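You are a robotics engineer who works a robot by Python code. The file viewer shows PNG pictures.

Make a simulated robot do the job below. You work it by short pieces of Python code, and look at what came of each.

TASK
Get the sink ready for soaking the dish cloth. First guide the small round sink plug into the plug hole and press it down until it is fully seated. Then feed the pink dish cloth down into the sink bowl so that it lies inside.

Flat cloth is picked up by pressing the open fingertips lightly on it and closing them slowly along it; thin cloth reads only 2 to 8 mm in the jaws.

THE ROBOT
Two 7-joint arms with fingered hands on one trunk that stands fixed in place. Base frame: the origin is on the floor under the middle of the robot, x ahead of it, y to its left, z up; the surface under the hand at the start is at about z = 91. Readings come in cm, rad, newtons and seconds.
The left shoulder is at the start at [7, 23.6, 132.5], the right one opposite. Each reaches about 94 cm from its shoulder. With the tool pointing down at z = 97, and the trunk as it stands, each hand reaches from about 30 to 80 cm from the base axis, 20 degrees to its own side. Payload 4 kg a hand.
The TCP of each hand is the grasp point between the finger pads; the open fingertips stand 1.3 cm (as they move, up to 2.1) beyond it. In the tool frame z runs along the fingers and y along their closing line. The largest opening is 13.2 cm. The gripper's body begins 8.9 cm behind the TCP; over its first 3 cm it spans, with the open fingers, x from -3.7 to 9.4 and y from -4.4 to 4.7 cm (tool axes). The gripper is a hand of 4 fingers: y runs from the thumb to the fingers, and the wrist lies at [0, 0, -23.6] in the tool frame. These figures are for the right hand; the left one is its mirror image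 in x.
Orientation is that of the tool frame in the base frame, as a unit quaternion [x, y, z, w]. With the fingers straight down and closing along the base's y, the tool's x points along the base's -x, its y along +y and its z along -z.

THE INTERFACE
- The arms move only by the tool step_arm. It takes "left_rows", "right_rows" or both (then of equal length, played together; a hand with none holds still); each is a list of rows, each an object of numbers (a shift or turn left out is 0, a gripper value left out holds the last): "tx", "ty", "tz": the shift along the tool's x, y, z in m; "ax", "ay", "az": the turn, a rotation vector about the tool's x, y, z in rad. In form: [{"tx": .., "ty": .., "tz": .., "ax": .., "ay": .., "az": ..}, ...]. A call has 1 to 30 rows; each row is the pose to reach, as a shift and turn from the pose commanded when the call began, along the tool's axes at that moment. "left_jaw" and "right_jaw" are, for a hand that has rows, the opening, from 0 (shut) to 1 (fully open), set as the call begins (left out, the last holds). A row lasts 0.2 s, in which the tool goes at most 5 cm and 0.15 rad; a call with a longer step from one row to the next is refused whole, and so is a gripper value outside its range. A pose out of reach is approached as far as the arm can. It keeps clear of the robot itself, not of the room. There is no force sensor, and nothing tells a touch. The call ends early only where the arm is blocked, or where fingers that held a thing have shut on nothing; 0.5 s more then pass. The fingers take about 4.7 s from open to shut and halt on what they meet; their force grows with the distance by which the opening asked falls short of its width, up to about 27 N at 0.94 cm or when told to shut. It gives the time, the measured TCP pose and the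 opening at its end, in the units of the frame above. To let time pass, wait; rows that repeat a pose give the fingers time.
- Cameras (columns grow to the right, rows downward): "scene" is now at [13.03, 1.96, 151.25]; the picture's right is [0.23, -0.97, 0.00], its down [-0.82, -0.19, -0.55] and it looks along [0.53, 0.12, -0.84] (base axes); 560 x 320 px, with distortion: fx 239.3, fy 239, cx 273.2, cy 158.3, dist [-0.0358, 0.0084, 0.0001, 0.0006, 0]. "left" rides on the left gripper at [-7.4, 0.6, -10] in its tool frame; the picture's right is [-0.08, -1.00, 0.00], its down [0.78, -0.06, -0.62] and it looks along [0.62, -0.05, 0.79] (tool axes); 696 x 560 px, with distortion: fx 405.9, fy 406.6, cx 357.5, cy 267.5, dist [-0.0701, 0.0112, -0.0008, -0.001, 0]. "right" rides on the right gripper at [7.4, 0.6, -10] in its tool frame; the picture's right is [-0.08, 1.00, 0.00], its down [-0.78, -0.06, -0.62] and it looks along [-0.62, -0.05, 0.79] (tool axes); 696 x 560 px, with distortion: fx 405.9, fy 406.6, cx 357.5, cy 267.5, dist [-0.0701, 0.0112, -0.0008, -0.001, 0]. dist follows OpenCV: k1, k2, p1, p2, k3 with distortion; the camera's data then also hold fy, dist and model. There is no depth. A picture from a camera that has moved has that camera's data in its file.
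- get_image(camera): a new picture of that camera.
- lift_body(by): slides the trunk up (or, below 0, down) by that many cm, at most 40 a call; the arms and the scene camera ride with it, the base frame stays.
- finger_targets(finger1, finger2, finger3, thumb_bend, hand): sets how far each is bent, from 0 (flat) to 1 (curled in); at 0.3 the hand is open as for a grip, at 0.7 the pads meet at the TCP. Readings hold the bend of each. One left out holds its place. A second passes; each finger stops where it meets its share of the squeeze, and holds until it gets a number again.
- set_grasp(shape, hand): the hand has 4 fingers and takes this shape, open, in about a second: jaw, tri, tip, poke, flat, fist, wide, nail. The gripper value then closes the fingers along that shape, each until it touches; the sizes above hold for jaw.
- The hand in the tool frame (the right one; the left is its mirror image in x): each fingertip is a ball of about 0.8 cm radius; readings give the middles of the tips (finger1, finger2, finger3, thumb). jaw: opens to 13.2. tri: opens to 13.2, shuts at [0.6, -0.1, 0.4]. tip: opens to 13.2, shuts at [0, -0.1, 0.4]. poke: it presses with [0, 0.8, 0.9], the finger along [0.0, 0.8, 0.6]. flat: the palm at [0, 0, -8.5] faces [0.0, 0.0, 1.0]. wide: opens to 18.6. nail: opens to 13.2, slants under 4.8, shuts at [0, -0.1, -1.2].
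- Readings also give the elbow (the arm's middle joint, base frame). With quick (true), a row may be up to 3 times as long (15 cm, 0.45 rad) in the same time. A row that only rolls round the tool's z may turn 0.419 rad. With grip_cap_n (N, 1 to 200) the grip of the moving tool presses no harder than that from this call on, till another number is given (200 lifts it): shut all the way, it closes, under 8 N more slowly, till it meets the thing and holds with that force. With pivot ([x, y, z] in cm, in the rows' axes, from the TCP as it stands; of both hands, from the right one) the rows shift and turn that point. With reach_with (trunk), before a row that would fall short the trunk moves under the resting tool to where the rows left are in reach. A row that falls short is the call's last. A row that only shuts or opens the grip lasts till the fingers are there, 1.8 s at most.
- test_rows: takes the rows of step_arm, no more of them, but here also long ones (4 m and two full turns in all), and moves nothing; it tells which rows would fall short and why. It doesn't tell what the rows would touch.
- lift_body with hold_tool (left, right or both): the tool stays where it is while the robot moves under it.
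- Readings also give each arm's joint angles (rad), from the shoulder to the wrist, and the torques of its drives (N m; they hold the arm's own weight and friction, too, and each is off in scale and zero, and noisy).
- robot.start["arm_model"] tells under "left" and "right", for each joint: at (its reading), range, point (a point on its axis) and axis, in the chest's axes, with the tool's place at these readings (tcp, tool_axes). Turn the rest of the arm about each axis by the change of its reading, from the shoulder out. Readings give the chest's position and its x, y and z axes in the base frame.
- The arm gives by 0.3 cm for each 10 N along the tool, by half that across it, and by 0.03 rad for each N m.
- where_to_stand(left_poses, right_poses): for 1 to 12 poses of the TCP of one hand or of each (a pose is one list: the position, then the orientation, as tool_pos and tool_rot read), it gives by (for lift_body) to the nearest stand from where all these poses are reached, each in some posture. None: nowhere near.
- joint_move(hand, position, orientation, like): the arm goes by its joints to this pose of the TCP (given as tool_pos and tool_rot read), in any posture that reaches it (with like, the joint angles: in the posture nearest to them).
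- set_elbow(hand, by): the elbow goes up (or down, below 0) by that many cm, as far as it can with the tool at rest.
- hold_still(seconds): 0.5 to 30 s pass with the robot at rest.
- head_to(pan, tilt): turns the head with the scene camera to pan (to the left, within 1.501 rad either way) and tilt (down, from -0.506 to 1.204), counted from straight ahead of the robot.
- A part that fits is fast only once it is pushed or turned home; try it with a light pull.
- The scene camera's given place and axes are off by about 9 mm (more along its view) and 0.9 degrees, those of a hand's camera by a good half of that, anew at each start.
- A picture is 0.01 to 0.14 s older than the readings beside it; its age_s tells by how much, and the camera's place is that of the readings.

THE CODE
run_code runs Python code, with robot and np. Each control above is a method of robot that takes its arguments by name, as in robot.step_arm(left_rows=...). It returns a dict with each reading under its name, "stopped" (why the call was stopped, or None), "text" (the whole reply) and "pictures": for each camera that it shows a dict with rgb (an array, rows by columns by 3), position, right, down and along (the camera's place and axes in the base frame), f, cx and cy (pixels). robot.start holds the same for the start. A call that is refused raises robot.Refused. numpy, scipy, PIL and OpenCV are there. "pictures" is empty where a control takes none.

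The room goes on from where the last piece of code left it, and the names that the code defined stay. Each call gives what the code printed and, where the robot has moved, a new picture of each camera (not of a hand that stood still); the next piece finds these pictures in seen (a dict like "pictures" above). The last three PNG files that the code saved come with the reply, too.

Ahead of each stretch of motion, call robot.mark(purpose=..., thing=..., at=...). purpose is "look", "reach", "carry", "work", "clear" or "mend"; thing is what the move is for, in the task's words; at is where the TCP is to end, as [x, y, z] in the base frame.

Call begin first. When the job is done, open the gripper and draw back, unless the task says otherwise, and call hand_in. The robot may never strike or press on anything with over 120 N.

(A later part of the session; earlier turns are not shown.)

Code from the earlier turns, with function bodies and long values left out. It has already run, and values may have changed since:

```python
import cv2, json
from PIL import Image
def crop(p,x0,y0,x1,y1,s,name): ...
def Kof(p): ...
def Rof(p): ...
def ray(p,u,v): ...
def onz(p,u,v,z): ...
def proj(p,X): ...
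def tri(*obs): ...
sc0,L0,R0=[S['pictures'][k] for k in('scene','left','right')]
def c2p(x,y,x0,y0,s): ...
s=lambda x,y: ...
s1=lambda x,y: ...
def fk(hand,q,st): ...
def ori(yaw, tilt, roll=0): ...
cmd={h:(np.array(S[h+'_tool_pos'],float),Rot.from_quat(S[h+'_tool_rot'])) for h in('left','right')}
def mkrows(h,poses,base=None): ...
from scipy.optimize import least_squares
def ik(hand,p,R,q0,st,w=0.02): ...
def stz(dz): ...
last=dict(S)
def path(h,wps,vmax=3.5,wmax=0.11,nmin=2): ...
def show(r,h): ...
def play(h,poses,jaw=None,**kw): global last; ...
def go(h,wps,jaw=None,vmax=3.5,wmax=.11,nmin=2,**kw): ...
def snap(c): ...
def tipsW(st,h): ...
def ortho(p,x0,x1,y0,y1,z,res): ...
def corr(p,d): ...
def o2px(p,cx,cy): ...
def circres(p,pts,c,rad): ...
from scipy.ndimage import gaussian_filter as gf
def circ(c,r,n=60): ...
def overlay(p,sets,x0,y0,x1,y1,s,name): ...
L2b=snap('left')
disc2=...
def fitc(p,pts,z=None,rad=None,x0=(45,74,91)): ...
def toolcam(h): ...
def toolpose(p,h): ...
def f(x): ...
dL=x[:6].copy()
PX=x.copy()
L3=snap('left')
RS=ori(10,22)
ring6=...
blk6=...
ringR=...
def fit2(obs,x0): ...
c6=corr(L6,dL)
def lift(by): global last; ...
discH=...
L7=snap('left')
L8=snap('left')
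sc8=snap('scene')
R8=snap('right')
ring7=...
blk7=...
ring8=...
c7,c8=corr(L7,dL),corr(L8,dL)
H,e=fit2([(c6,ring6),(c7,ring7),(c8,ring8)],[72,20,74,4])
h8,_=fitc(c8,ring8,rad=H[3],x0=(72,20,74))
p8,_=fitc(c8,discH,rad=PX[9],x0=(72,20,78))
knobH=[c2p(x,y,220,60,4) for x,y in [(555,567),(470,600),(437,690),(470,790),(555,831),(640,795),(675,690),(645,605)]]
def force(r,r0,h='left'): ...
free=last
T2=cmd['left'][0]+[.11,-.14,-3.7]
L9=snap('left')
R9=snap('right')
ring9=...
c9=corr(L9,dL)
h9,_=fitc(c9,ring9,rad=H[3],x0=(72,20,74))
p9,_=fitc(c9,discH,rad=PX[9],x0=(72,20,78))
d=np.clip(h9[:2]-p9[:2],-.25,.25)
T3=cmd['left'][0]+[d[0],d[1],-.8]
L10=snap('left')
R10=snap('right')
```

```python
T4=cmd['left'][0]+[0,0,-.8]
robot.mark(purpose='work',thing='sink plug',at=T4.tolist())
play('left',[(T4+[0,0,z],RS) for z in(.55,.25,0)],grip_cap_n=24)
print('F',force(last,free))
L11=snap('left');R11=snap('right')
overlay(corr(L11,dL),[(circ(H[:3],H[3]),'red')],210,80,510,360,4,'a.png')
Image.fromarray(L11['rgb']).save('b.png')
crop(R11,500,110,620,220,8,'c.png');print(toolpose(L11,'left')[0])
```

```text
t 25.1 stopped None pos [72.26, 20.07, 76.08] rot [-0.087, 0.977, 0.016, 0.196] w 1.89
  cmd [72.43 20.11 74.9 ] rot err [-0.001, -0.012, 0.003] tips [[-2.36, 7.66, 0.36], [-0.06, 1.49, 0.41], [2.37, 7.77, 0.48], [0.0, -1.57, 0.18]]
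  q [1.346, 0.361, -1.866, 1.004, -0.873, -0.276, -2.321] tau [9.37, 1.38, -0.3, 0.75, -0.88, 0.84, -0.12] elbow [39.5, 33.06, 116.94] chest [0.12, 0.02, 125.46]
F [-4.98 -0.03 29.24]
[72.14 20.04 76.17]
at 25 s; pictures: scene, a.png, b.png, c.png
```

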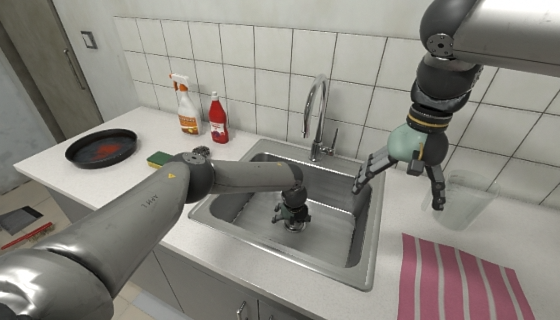

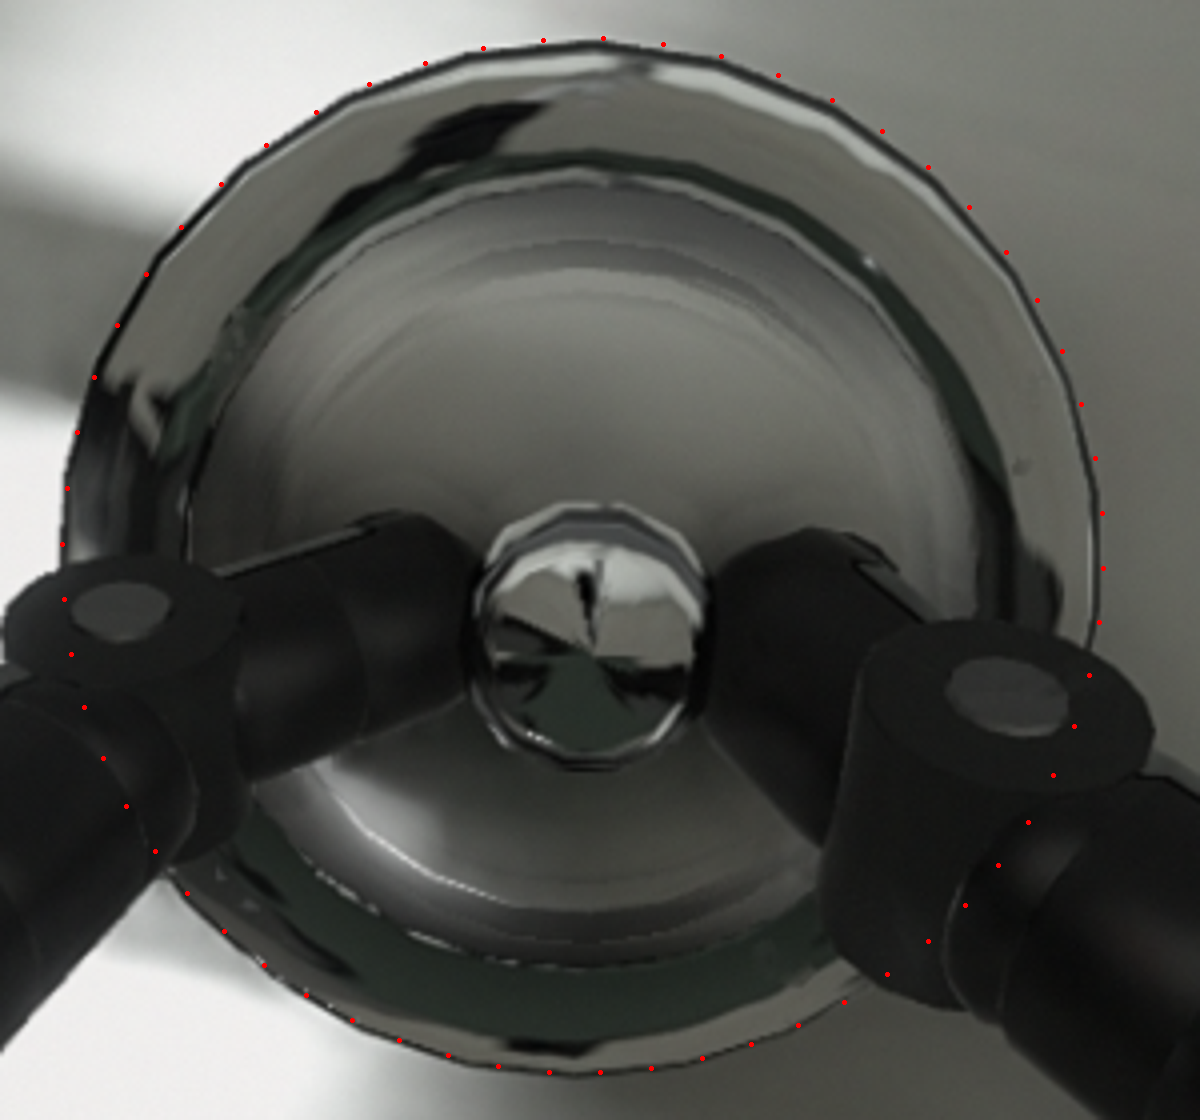

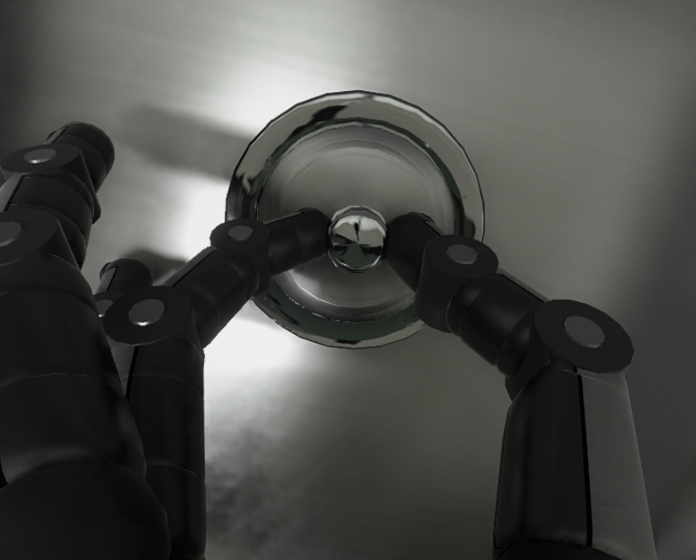

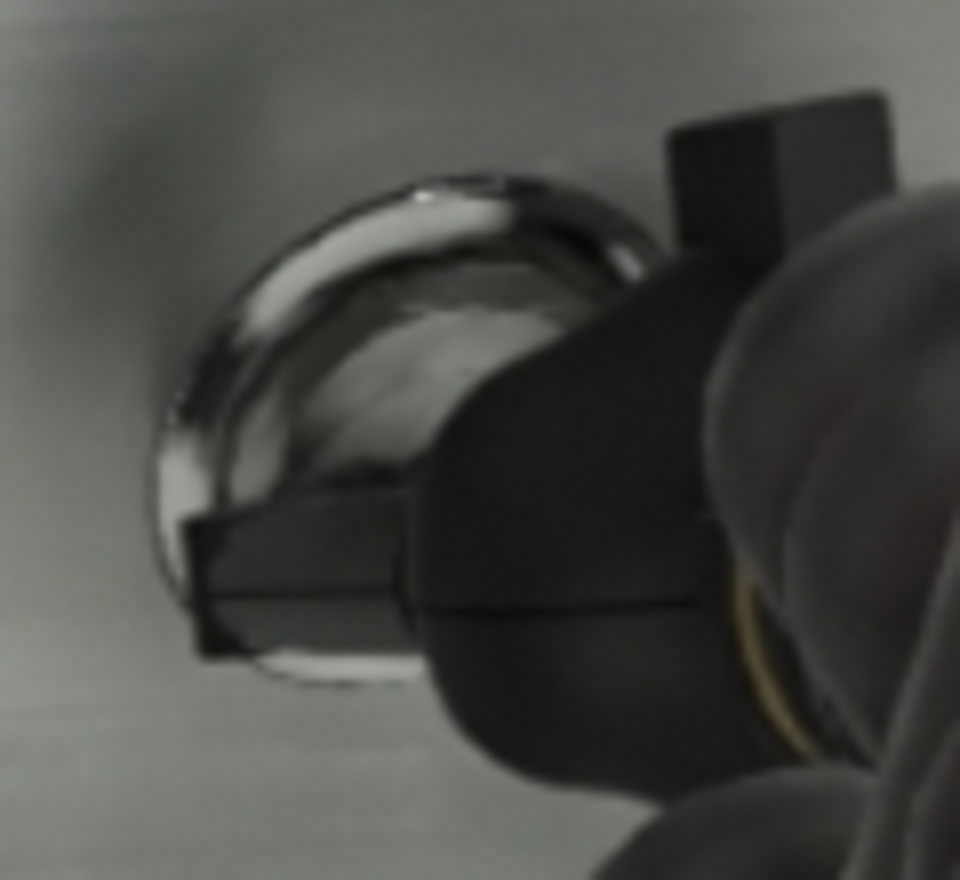

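```python
T5=np.r_[cmd['left'][0][:2],76.68]
robot.mark(purpose='work',thing='sink plug',at=T5.tolist())
play('left',[(T5+[0,0,z],RS) for z in(-1.2,-.6,-.2,0)],grip_cap_n=12)
print('F',force(last,free))
L12=snap('left');R12=snap('right')
overlay(corr(L12,dL),[(circ(H[:3],H[3]),'red')],210,80,510,360,4,'a.png')
crop(R12,500,110,620,220,8,'c.png');print(toolpose(L12,'left')[0])
```

```text
t 26.4 stopped None pos [72.14, 20.01, 76.51] rot [-0.084, 0.978, 0.018, 0.191] w 1.7
  cmd [72.43 20.11 76.68] rot err [0.003, -0.001, -0.003] tips [[-2.36, 7.66, 0.36], [0.02, 1.48, 0.51], [2.31, 7.79, 0.27], [0.07, -1.73, 0.28]]
  q [1.36, 0.37, -1.864, 1.03, -0.899, -0.279, -2.311] tau [25.9, 1.93, 6.41, 0.03, 0.47, -0.39, 0.01] elbow [39.38, 33.21, 117.54] chest [0.54, 0.07, 125.47]
F [-0.83 -0.35  0.87]
[72.26 20.09 76.62]
at 26 s; pictures: scene, left, a.png, c.png
```

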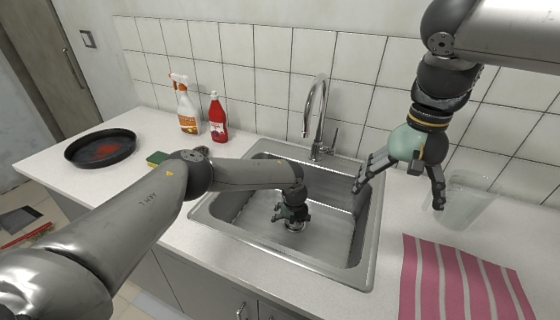

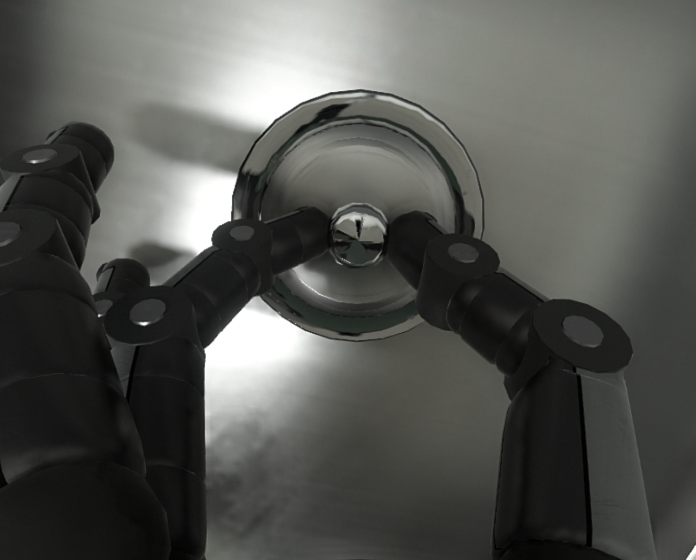

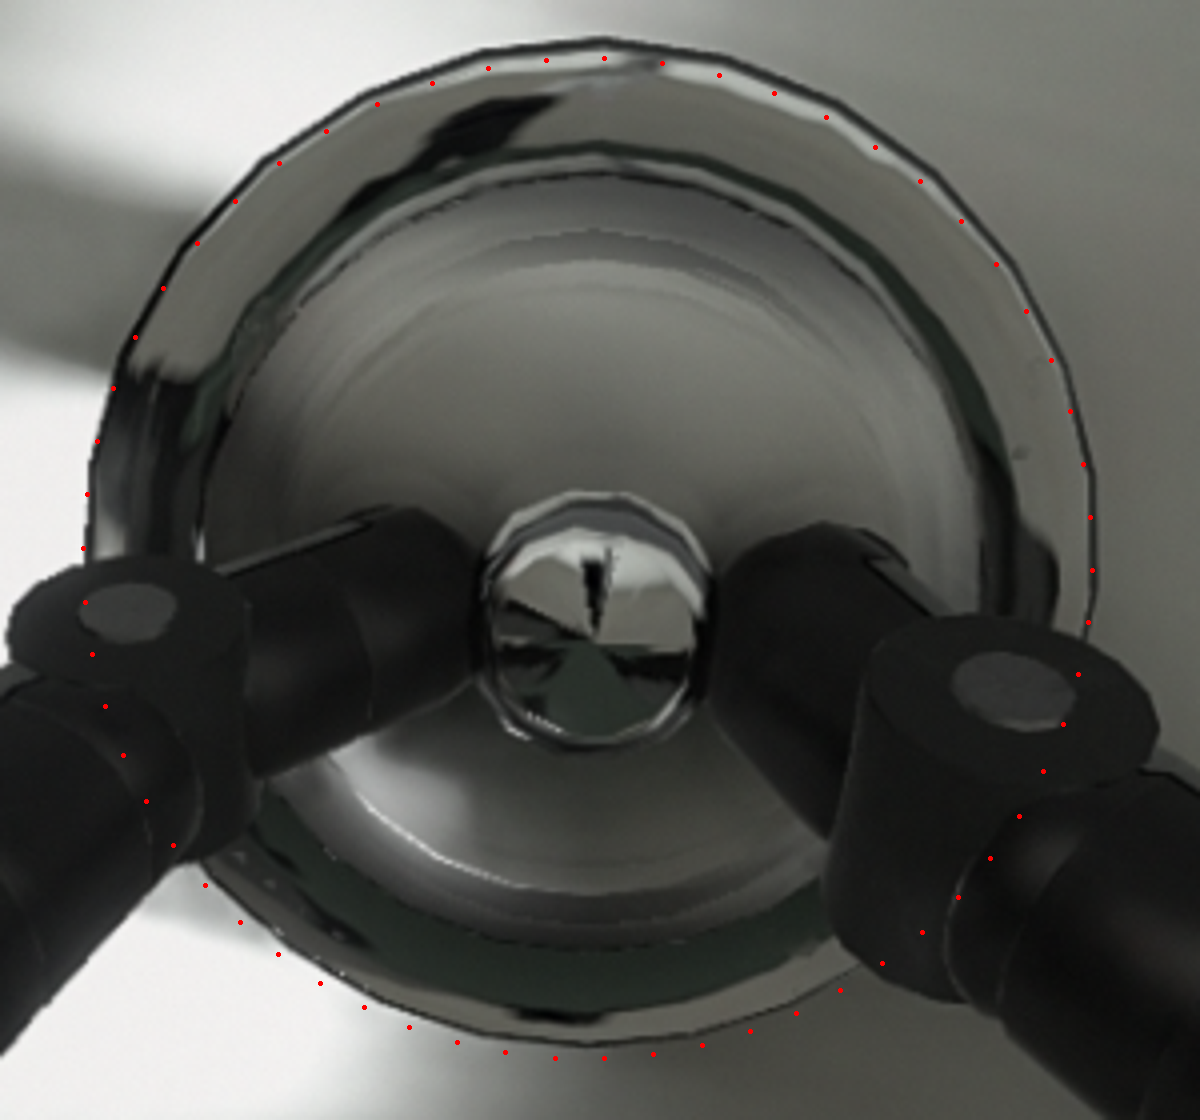

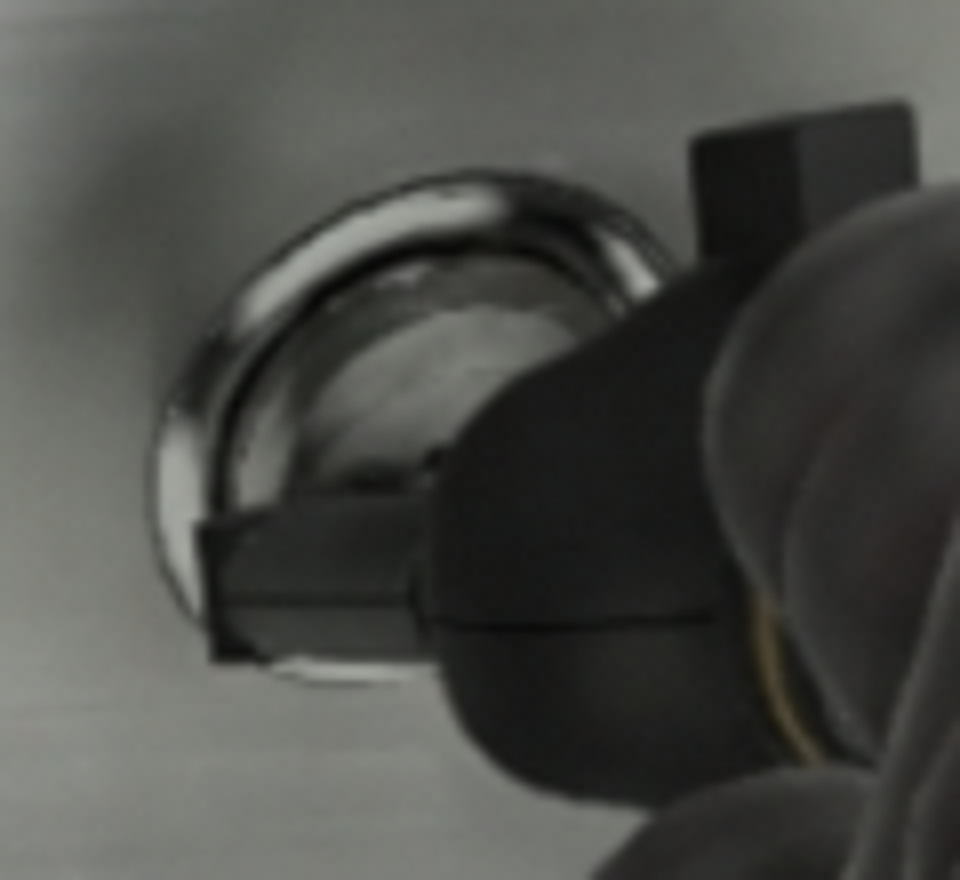

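```python
from scipy.ndimage import map_coordinates
def edgefit(p,c0,rad,angs,mode='dark',w=.3):
    g=gf(p['rgb'].astype(float).mean(2),.6);c=np.array(c0,float)
    for it in range(3):
        pts=[]
        for a in np.radians(angs):
            rr=np.linspace(rad-w,rad+w,61);X=c+np.c_[rr*np.cos(a),rr*np.sin(a),0*rr];uv=proj(p,X)
            v=map_coordinates(g,[uv[:,1],uv[:,0]],order=1)
            k=np.argmax(np.gradient(v)[3:-3])+3
            pts.append(uv[k])
        r=least_squares(lambda x:circres(p,pts,x,rad),c,loss='cauchy',f_scale=.02);c=r.x;w=max(w*.55,.1)
    return c,np.median(np.abs(r.fun))
angs=np.r_[np.arange(-85,95,3),np.arange(150,215,3)]
ims=[]
for n,p in [('9',L9),('10',L10),('11',L11),('12',L12)]:
    c=corr(p,dL);h,e=edgefit(c,[72.3,20.03,74.27],4.51,angs);print(n,h,e,'tcp-ring',toolpose(p,'left')[0]-h)
    im=ortho(c,h[0]-5,h[0]+5,h[1]-5,h[1]+5,h[2],.0139)[:719,:719].copy()
    for a in np.radians(np.arange(0,360,6)): cv2.circle(im,(int(round(359.7+3.4/.0139*np.cos(a))),int(round(359.7+3.4/.0139*np.sin(a)))),1,(255,0,0),-1)
    ims.append(im)
Image.fromarray(np.vstack([np.hstack(ims[:2]),np.hstack(ims[2:])])).save('a.png')
crop(L7,300,0,520,150,6,'b.png')
```

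```text
9 [72.27 19.97 74.23] 0.008681329206215338 tcp-ring [-0.22 -0.12  2.12]
10 [72.27 19.88 74.3 ] 0.008230489658355378 tcp-ring [-0.13 -0.02  1.93]
11 [72.25 20.09 74.34] 0.009595186402905131 tcp-ring [-0.1  -0.05  1.83]
12 [72.43 20.07 74.36] 0.008311779140035114 tcp-ring [-0.18  0.02  2.25]
at 26 s; pictures: a.png, b.png
```

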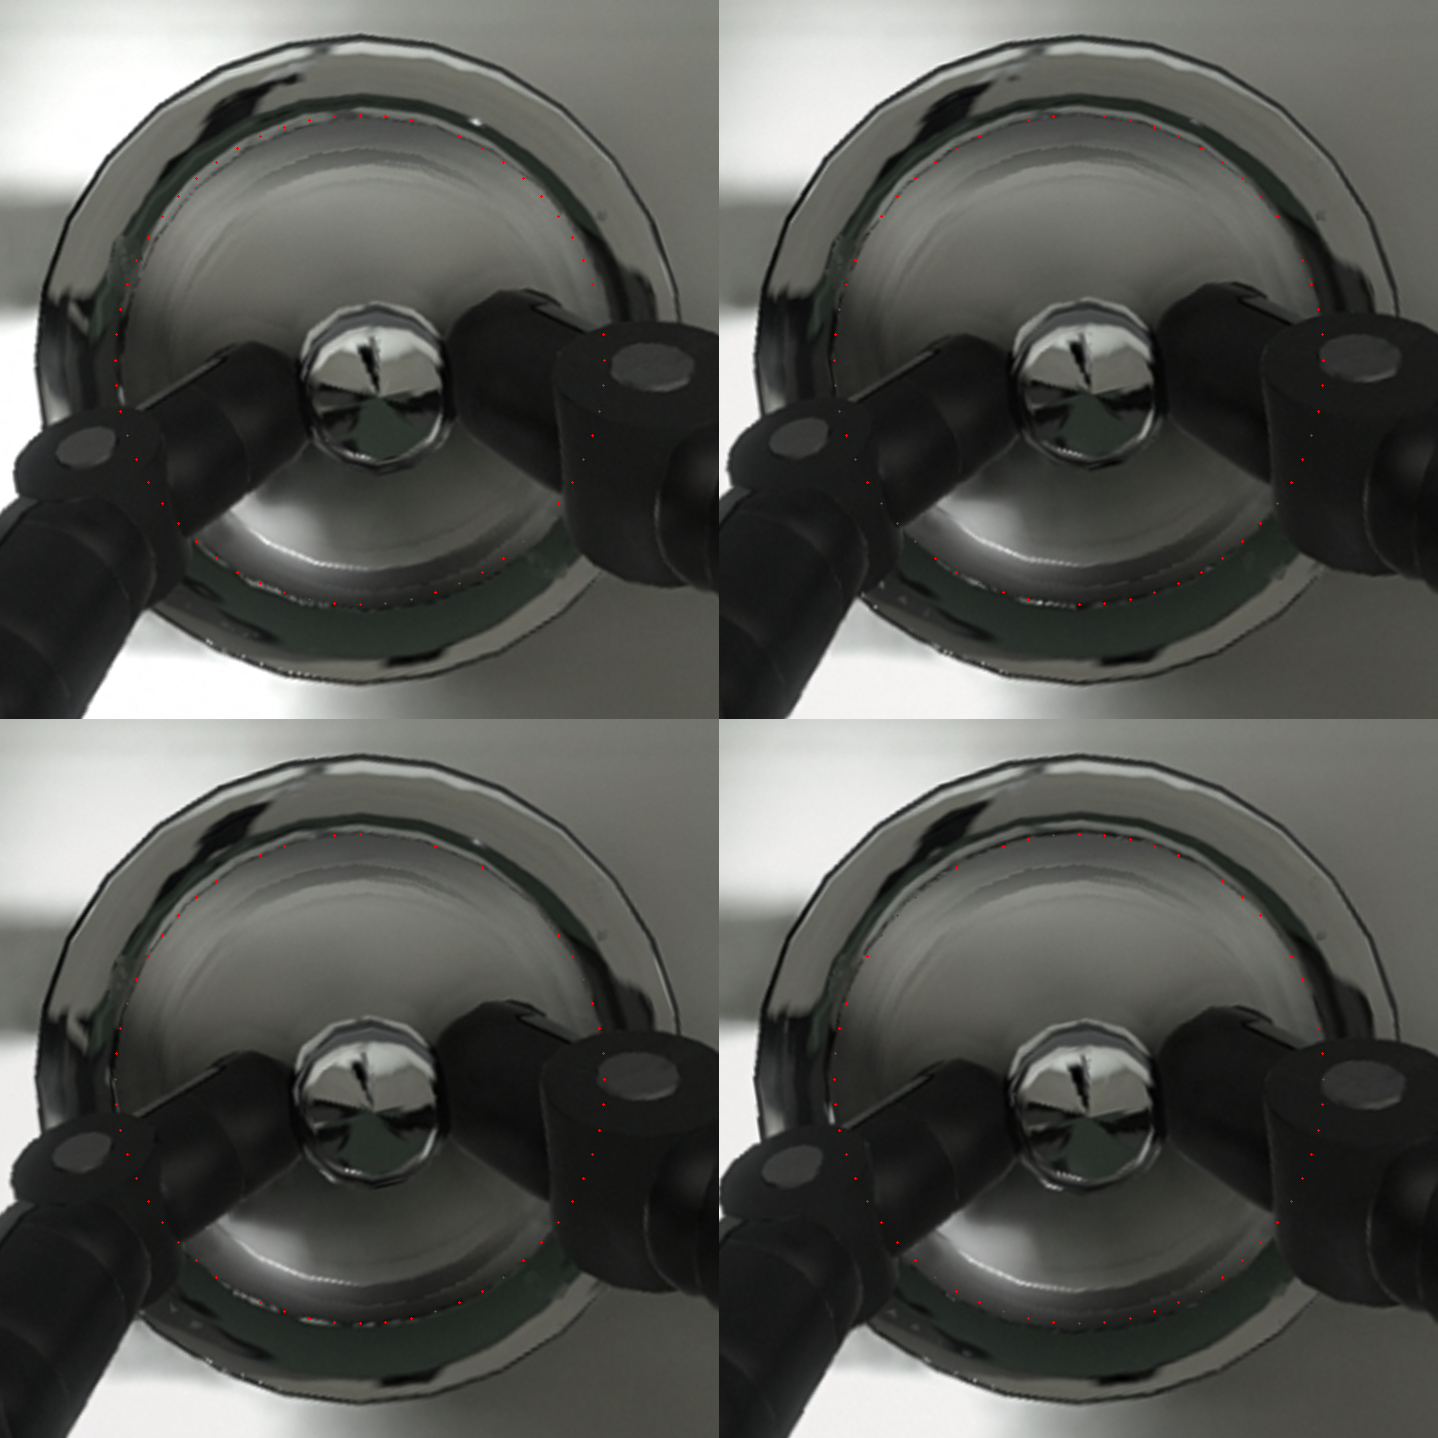

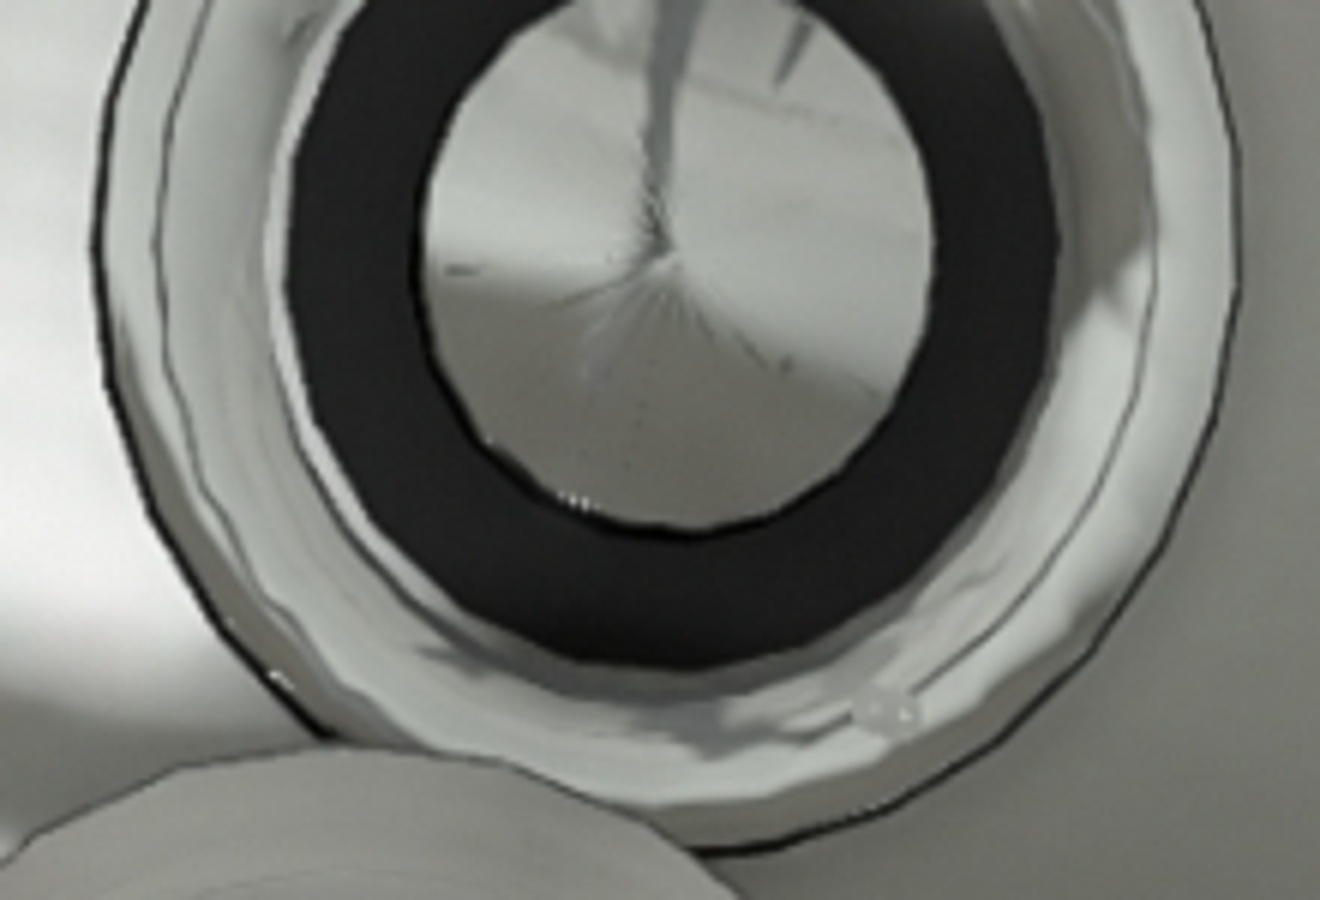

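```python
def edgepts(p,c0,rad,angs,sign=1,w=.3):
    g=gf(p['rgb'].astype(float).mean(2),.5);c=np.array(c0,float)
    for it in range(3):
        pts=[]
        for a in np.radians(angs):
            rr=np.linspace(rad-w,rad+w,61);X=c+np.c_[rr*np.cos(a),rr*np.sin(a),0*rr];uv=proj(p,X)
            if uv.min()<1: continue
            v=map_coordinates(g,[uv[:,1],uv[:,0]],order=3)
            pts.append(uv[np.argmax(sign*np.gradient(v)[3:-3])+3])
        r=least_squares(lambda x:circres(p,pts,np.r_[x[:2],c[2]],x[2]),np.r_[c[:2],rad],loss='cauchy',f_scale=.03);c=np.r_[r.x[:2],c[2]];rad=r.x[2];w*=.7
    return np.r_[c,rad],pts
A=np.arange(0,360,5)
for n,p,ringp in [('L6',c6,ring6),('L7',c7,ring7),('R0',R0,ringR)]:
    h,_=fitc(p,ringp,z=74.3,x0=(72,20,74))
    a,_=edgepts(p,h[:3],2.05,A,-1,.5);b,_=edgepts(p,h[:3],3.05,A,1,.4)
    v=(h[:2]-p['position'][:2])/(p['position'][2]-74.3)
    print(n,'ring',h,'chrome',a-np.r_[h[:3],0],'black',b-np.r_[h[:3],0],'shift per cm up',v)
ims=[]
for p in (R0,R9,R10,R11,R12,R8):
    ims.append(ortho(p,66.5,78.5,14.2,26.2,74.3,.025)[:479,:479])
Image.fromarray(np.vstack([np.hstack(ims[:3]),np.hstack(ims[3:])])).save('a.png')
```

```text
L6 ring [72.3  20.05 74.3   4.53] chrome [0.05 0.01 0.   2.01] black [0.   0.02 0.   3.05] shift per cm up [ 0.2  -0.07]
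L7 ring [72.24 20.02 74.3   4.49] chrome [ 0.04 -0.01  0.    1.99] black [-0.02  0.01  0.    3.02] shift per cm up [ 0.26 -0.1 ]
R0 ring [72.39 20.24 74.3   4.55] chrome [0.13 0.09 0.   2.04] black [ 0.03 -0.    0.    3.02] shift per cm up [0.42 0.42]
at 26 s; pictures: a.png
```

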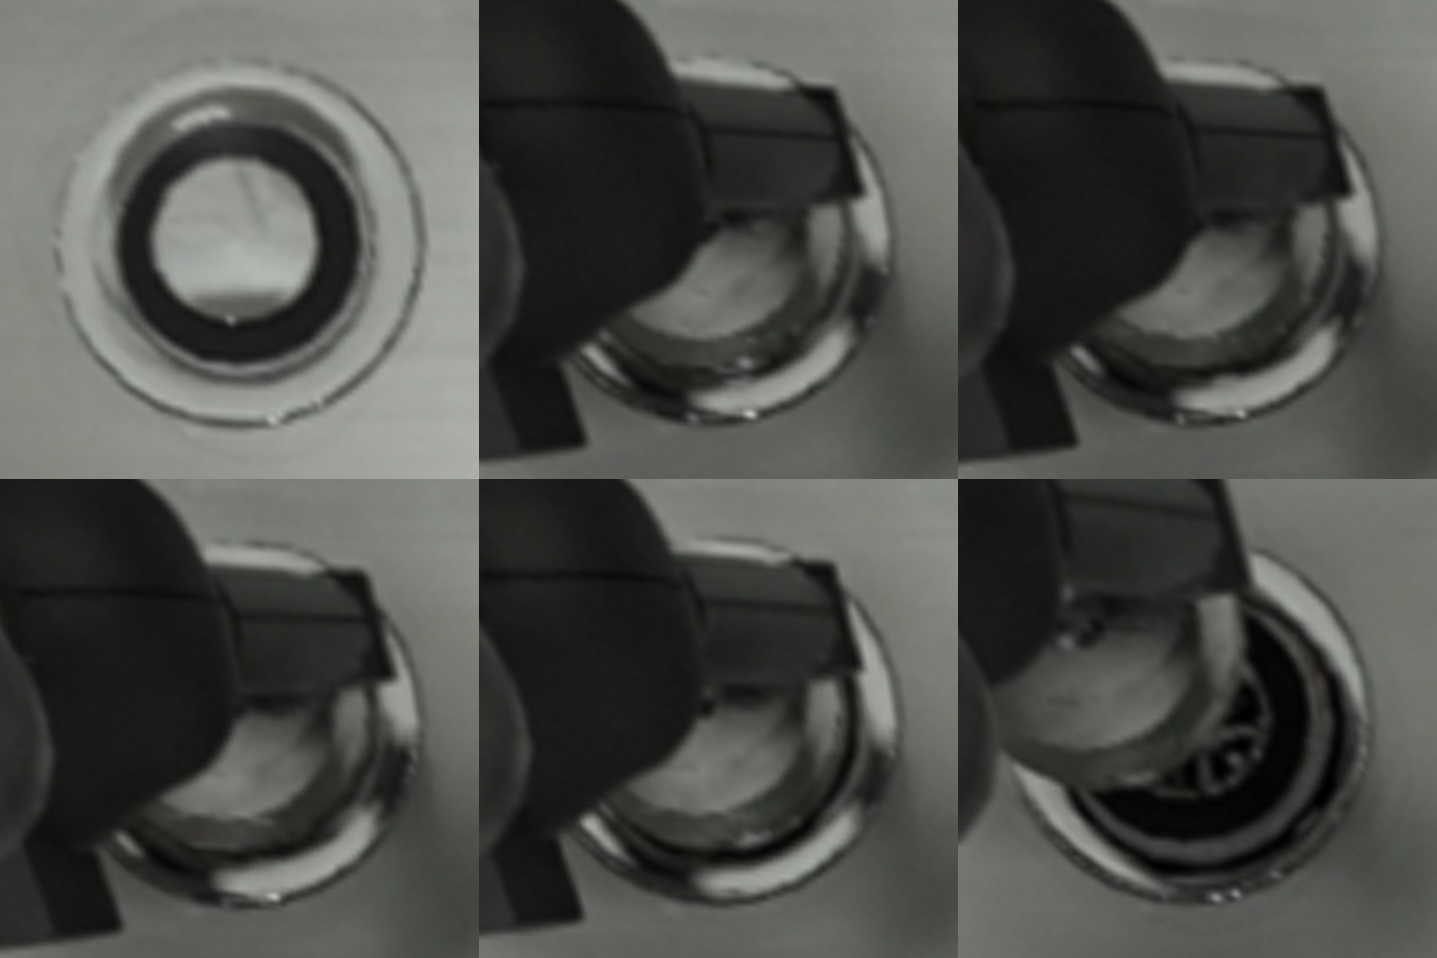

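```python
c2_,c3_=corr(L2b,dL),corr(L3,dL)
disc3=[c2p(x,y,220,90,4) for x,y in [(220,450),(235,352),(283,265),(355,196),(445,148),(545,126),(650,137),(745,176),(825,250),(880,340),(908,450),(780,725),(660,800),(555,818),(450,800),(350,750),(262,655)]]
for z in (90,90.5,91,91.5):
    a,_=fitc(c2_,disc2,z=z);b,_=fitc(c3_,disc3,z=z);out=[]
    for box in [(50.,54.,77.,82.),(46.,50.,79.,83.),(40.,43.,74.5,77.)]:
        A_,B_=[ortho(p,*box,z,.02).astype(np.float32).mean(2) for p in(c2_,c3_)]
        A_=gf(A_,1.5)-gf(A_,8);B_=gf(B_,1.5)-gf(B_,8);A_=np.clip(A_,-8,8);B_=np.clip(B_,-8,8)
        m=cv2.matchTemplate(A_,B_[25:-25,25:-25],cv2.TM_CCOEFF_NORMED);i,j=np.unravel_index(m.argmax(),m.shape);out+=[m.max(),-(i-25)*.02,-(j-25)*.02]
    print(z,'plug',a-b,'counter',np.array(out))
crop(R8,505,115,605,215,10,'a.png')
crop(sc8,270,190,320,245,16,'b.png')
```

```text
90 plug [ 0.29 -0.5   0.    0.02] counter [ 0.16  0.2  -0.3   0.29  0.2  -0.28  0.33  0.18 -0.3 ]
90.5 plug [ 0.18 -0.31  0.    0.02] counter [ 0.13  0.1  -0.12  0.25  0.1  -0.1   0.3   0.06 -0.1 ]
91 plug [ 0.07 -0.12  0.    0.02] counter [ 0.1   0.    0.06  0.21  0.    0.08  0.31 -0.04  0.08]
91.5 plug [-0.04  0.06  0.    0.03] counter [ 0.08 -0.12  0.26  0.17 -0.12  0.28  0.28 -0.14  0.26]
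at 26 s; pictures: a.png, b.png
```

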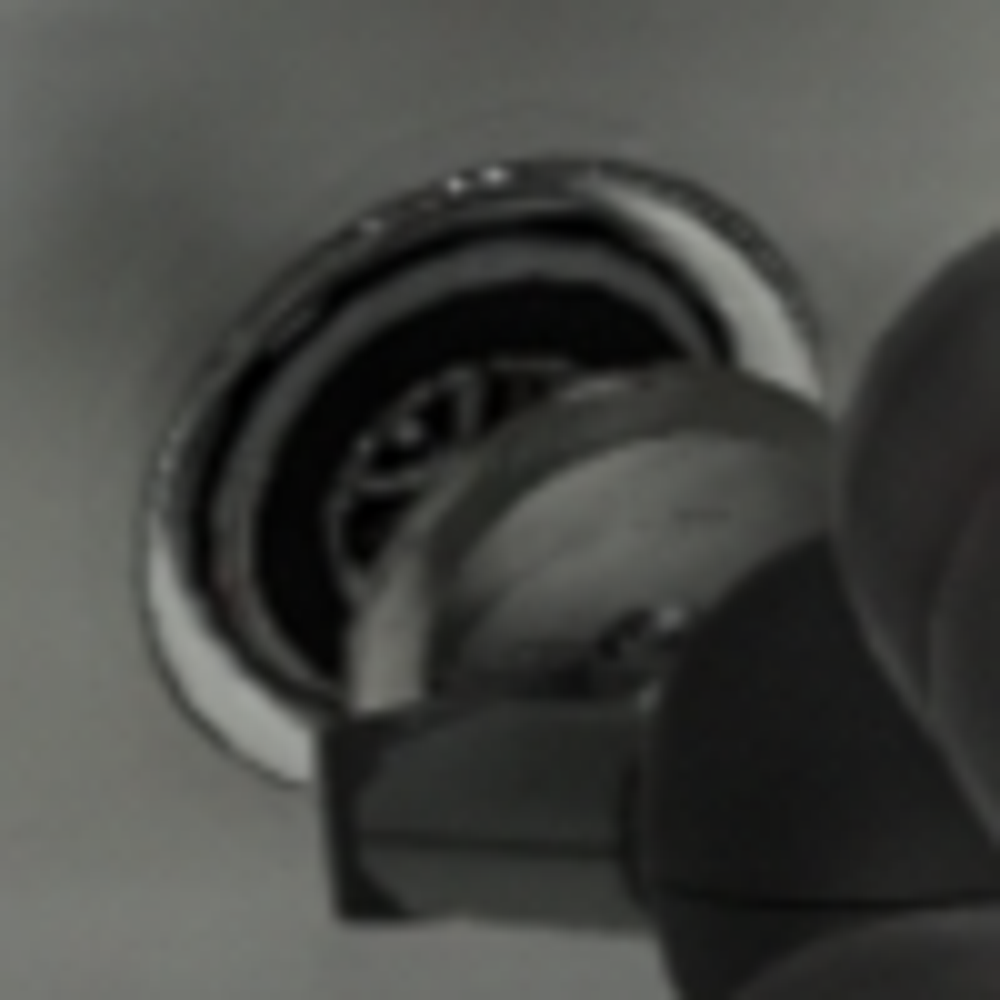

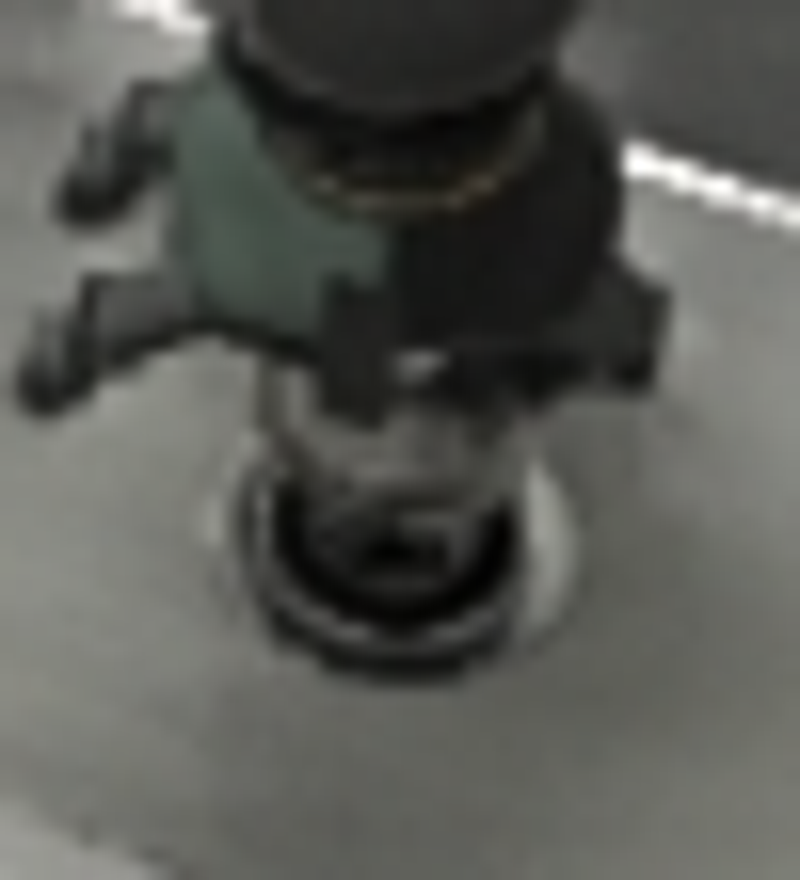

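```python
def status(tag=None):
    p=snap('left');c=corr(p,dL);h,e=edgefit(c,[72.3,20.03,74.27],4.51,angs)
    print('F',force(last,free),'tcp-ring',toolpose(p,'left')[0]-h,'cmd z',round(cmd['left'][0][2],2),'fit',round(e,3))
    if tag:
        im=ortho(c,h[0]-5,h[0]+5,h[1]-5,h[1]+5,h[2],.0139)[:719,:719].copy()
        for a in np.radians(np.arange(0,360,6)): cv2.circle(im,(int(round(359.7+3.4/.0139*np.cos(a))),int(round(359.7+3.4/.0139*np.sin(a)))),1,(255,0,0),-1)
        Image.fromarray(im).save(tag)
    return p
T6=T5+[0,0,.4]
robot.mark(purpose='work',thing='sink plug',at=T6.tolist())
play('left',[(T6+[0,0,z],RS) for z in(-.2,0)])
L13=status('a.png')
R13=snap('right');crop(R13,500,110,620,220,8,'c.png')
```

```text
t 27.1 stopped None pos [72.2, 19.97, 76.89] rot [-0.085, 0.978, 0.019, 0.19] w 1.64
  cmd [72.43 20.11 77.08] rot err [0.005, 0.001, -0.0] tips [[-2.36, 7.66, 0.36], [0.02, 1.48, 0.51], [2.33, 7.78, 0.39], [0.07, -1.73, 0.28]]
  q [1.367, 0.375, -1.861, 1.038, -0.906, -0.281, -2.307] tau [25.93, 1.4, 6.62, -0.12, 0.33, -0.28, 0.01] elbow [39.78, 33.59, 118.21] chest [0.54, 0.07, 125.48]
F [-0.14 -0.29  0.15] tcp-ring [-0.17  0.02  2.62] cmd z 77.08 fit 0.006
at 27 s; pictures: scene, left, a.png, c.png
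```

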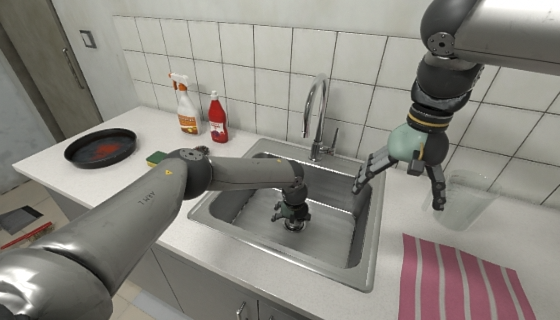

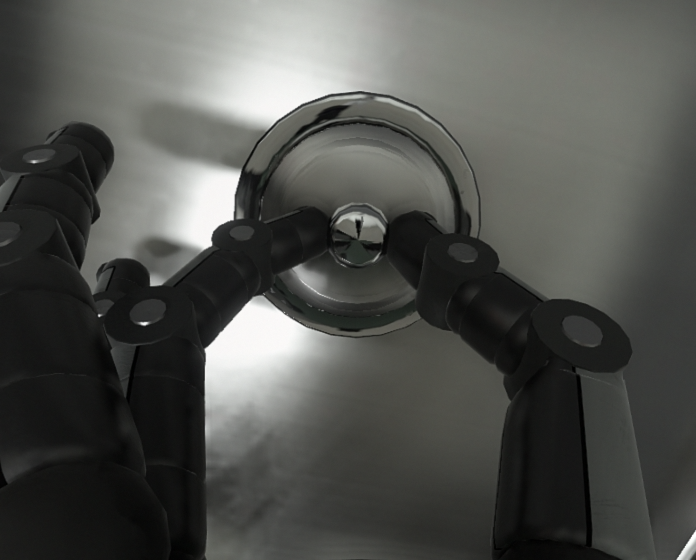

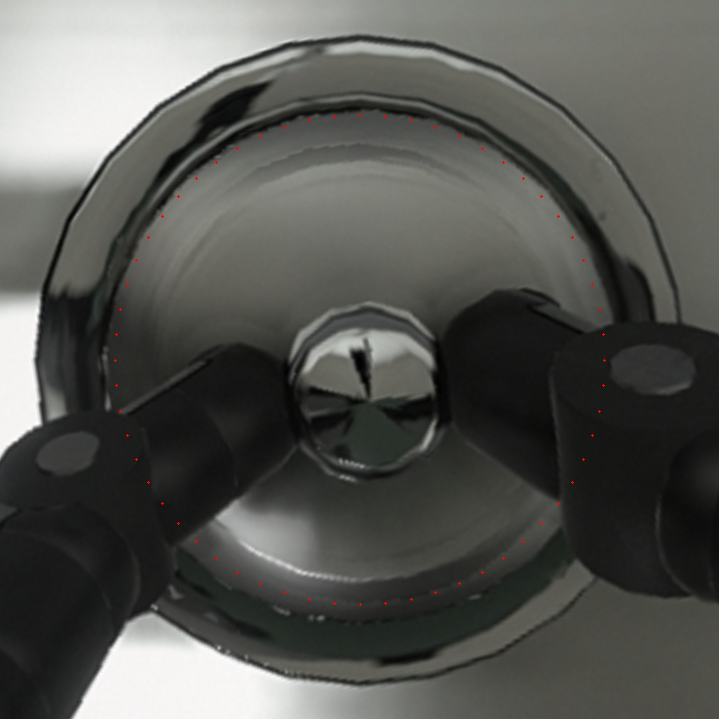

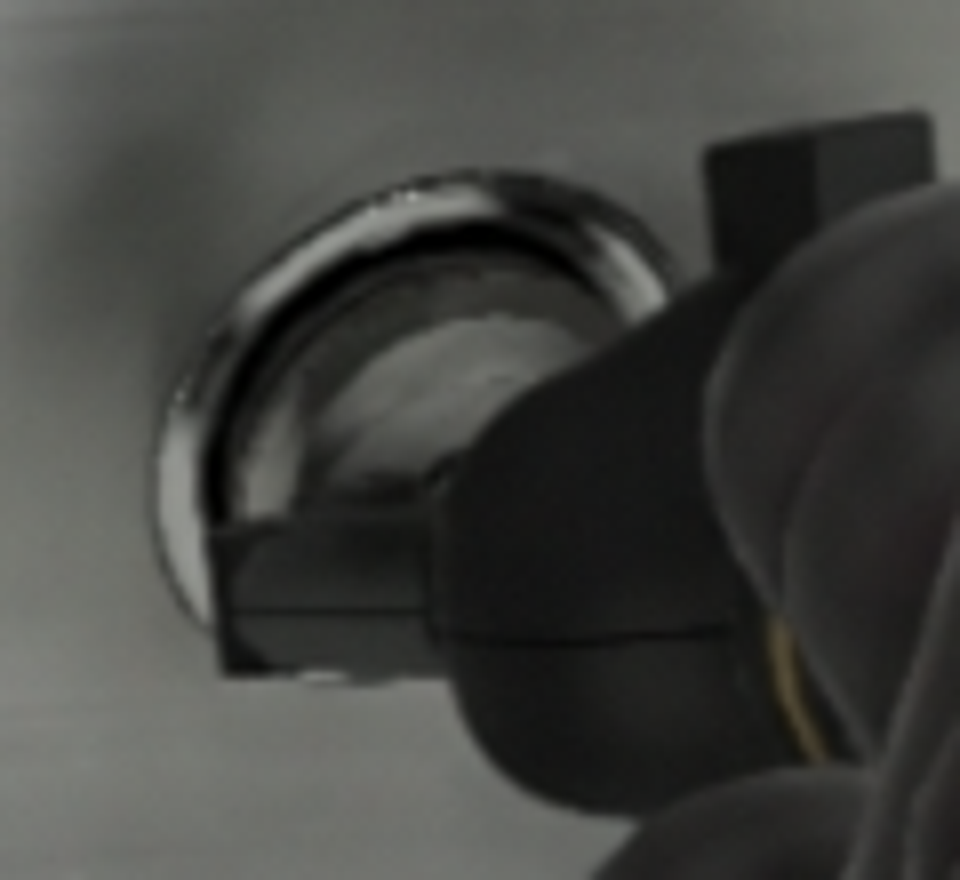

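```python
xy=np.array([72.43,20.09])
robot.mark(purpose='work',thing='sink plug',at=[72.2,20.05,76.1])
play('left',[(np.r_[xy,z],RS) for z in(77.9,79.0,79.7,79.2,78.1,77.1,76.5,76.0,75.5,75.0)],grip_cap_n=27)
La=status()
play('left',[(np.r_[xy-[dx,0],z],RS) for dx,z in((.04,74.6),(.08,74.2),(.1,73.85),(.1,73.85),(.1,73.85))])
L14=status('a.png');Image.fromarray(L14['rgb']).save('b.png')
R14=snap('right');crop(R14,500,110,620,220,8,'c.png')
```

```text
t 29.4 stopped None pos [72.35, 19.98, 76.09] rot [-0.086, 0.977, 0.017, 0.195] w 1.78
  cmd [72.43 20.09 75.  ] rot err [0.001, -0.01, 0.001] tips [[-2.22, 7.77, 0.35], [0.01, 1.54, 0.37], [2.33, 7.78, 0.39], [-0.03, -1.56, 0.21]]
  q [1.346, 0.358, -1.869, 0.995, -0.874, -0.272, -2.325] tau [10.89, 1.3, 1.03, 1.17, -0.47, 1.09, 0.1] elbow [39.73, 32.81, 116.95] chest [0.12, -0.13, 125.37]
F [-4.5   1.14 26.29] tcp-ring [-0.04 -0.01  1.83] cmd z 75.0 fit 0.008
t 30.5 stopped None pos [72.49, 19.89, 76.09] rot [-0.088, 0.976, 0.017, 0.199] w 2.15
  cmd [72.33 20.09 73.85] rot err [0.001, -0.018, 0.005] tips [[-2.22, 7.77, 0.35], [-0.01, 1.69, 0.37], [2.33, 7.78, 0.39], [0.02, -1.44, 0.03]]
  q [1.34, 0.349, -1.871, 0.981, -0.864, -0.272, -2.328] tau [-0.73, -0.09, -3.79, 2.22, -1.42, 2.24, 0.13] elbow [39.68, 32.43, 116.83] chest [-0.15, -0.18, 125.62]
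F [-7.23  2.15 46.73] tcp-ring [ 0.03 -0.14  1.73] cmd z 73.85 fit 0.01
at 31 s; pictures: scene, right, left, a.png, b.png, c.png
```

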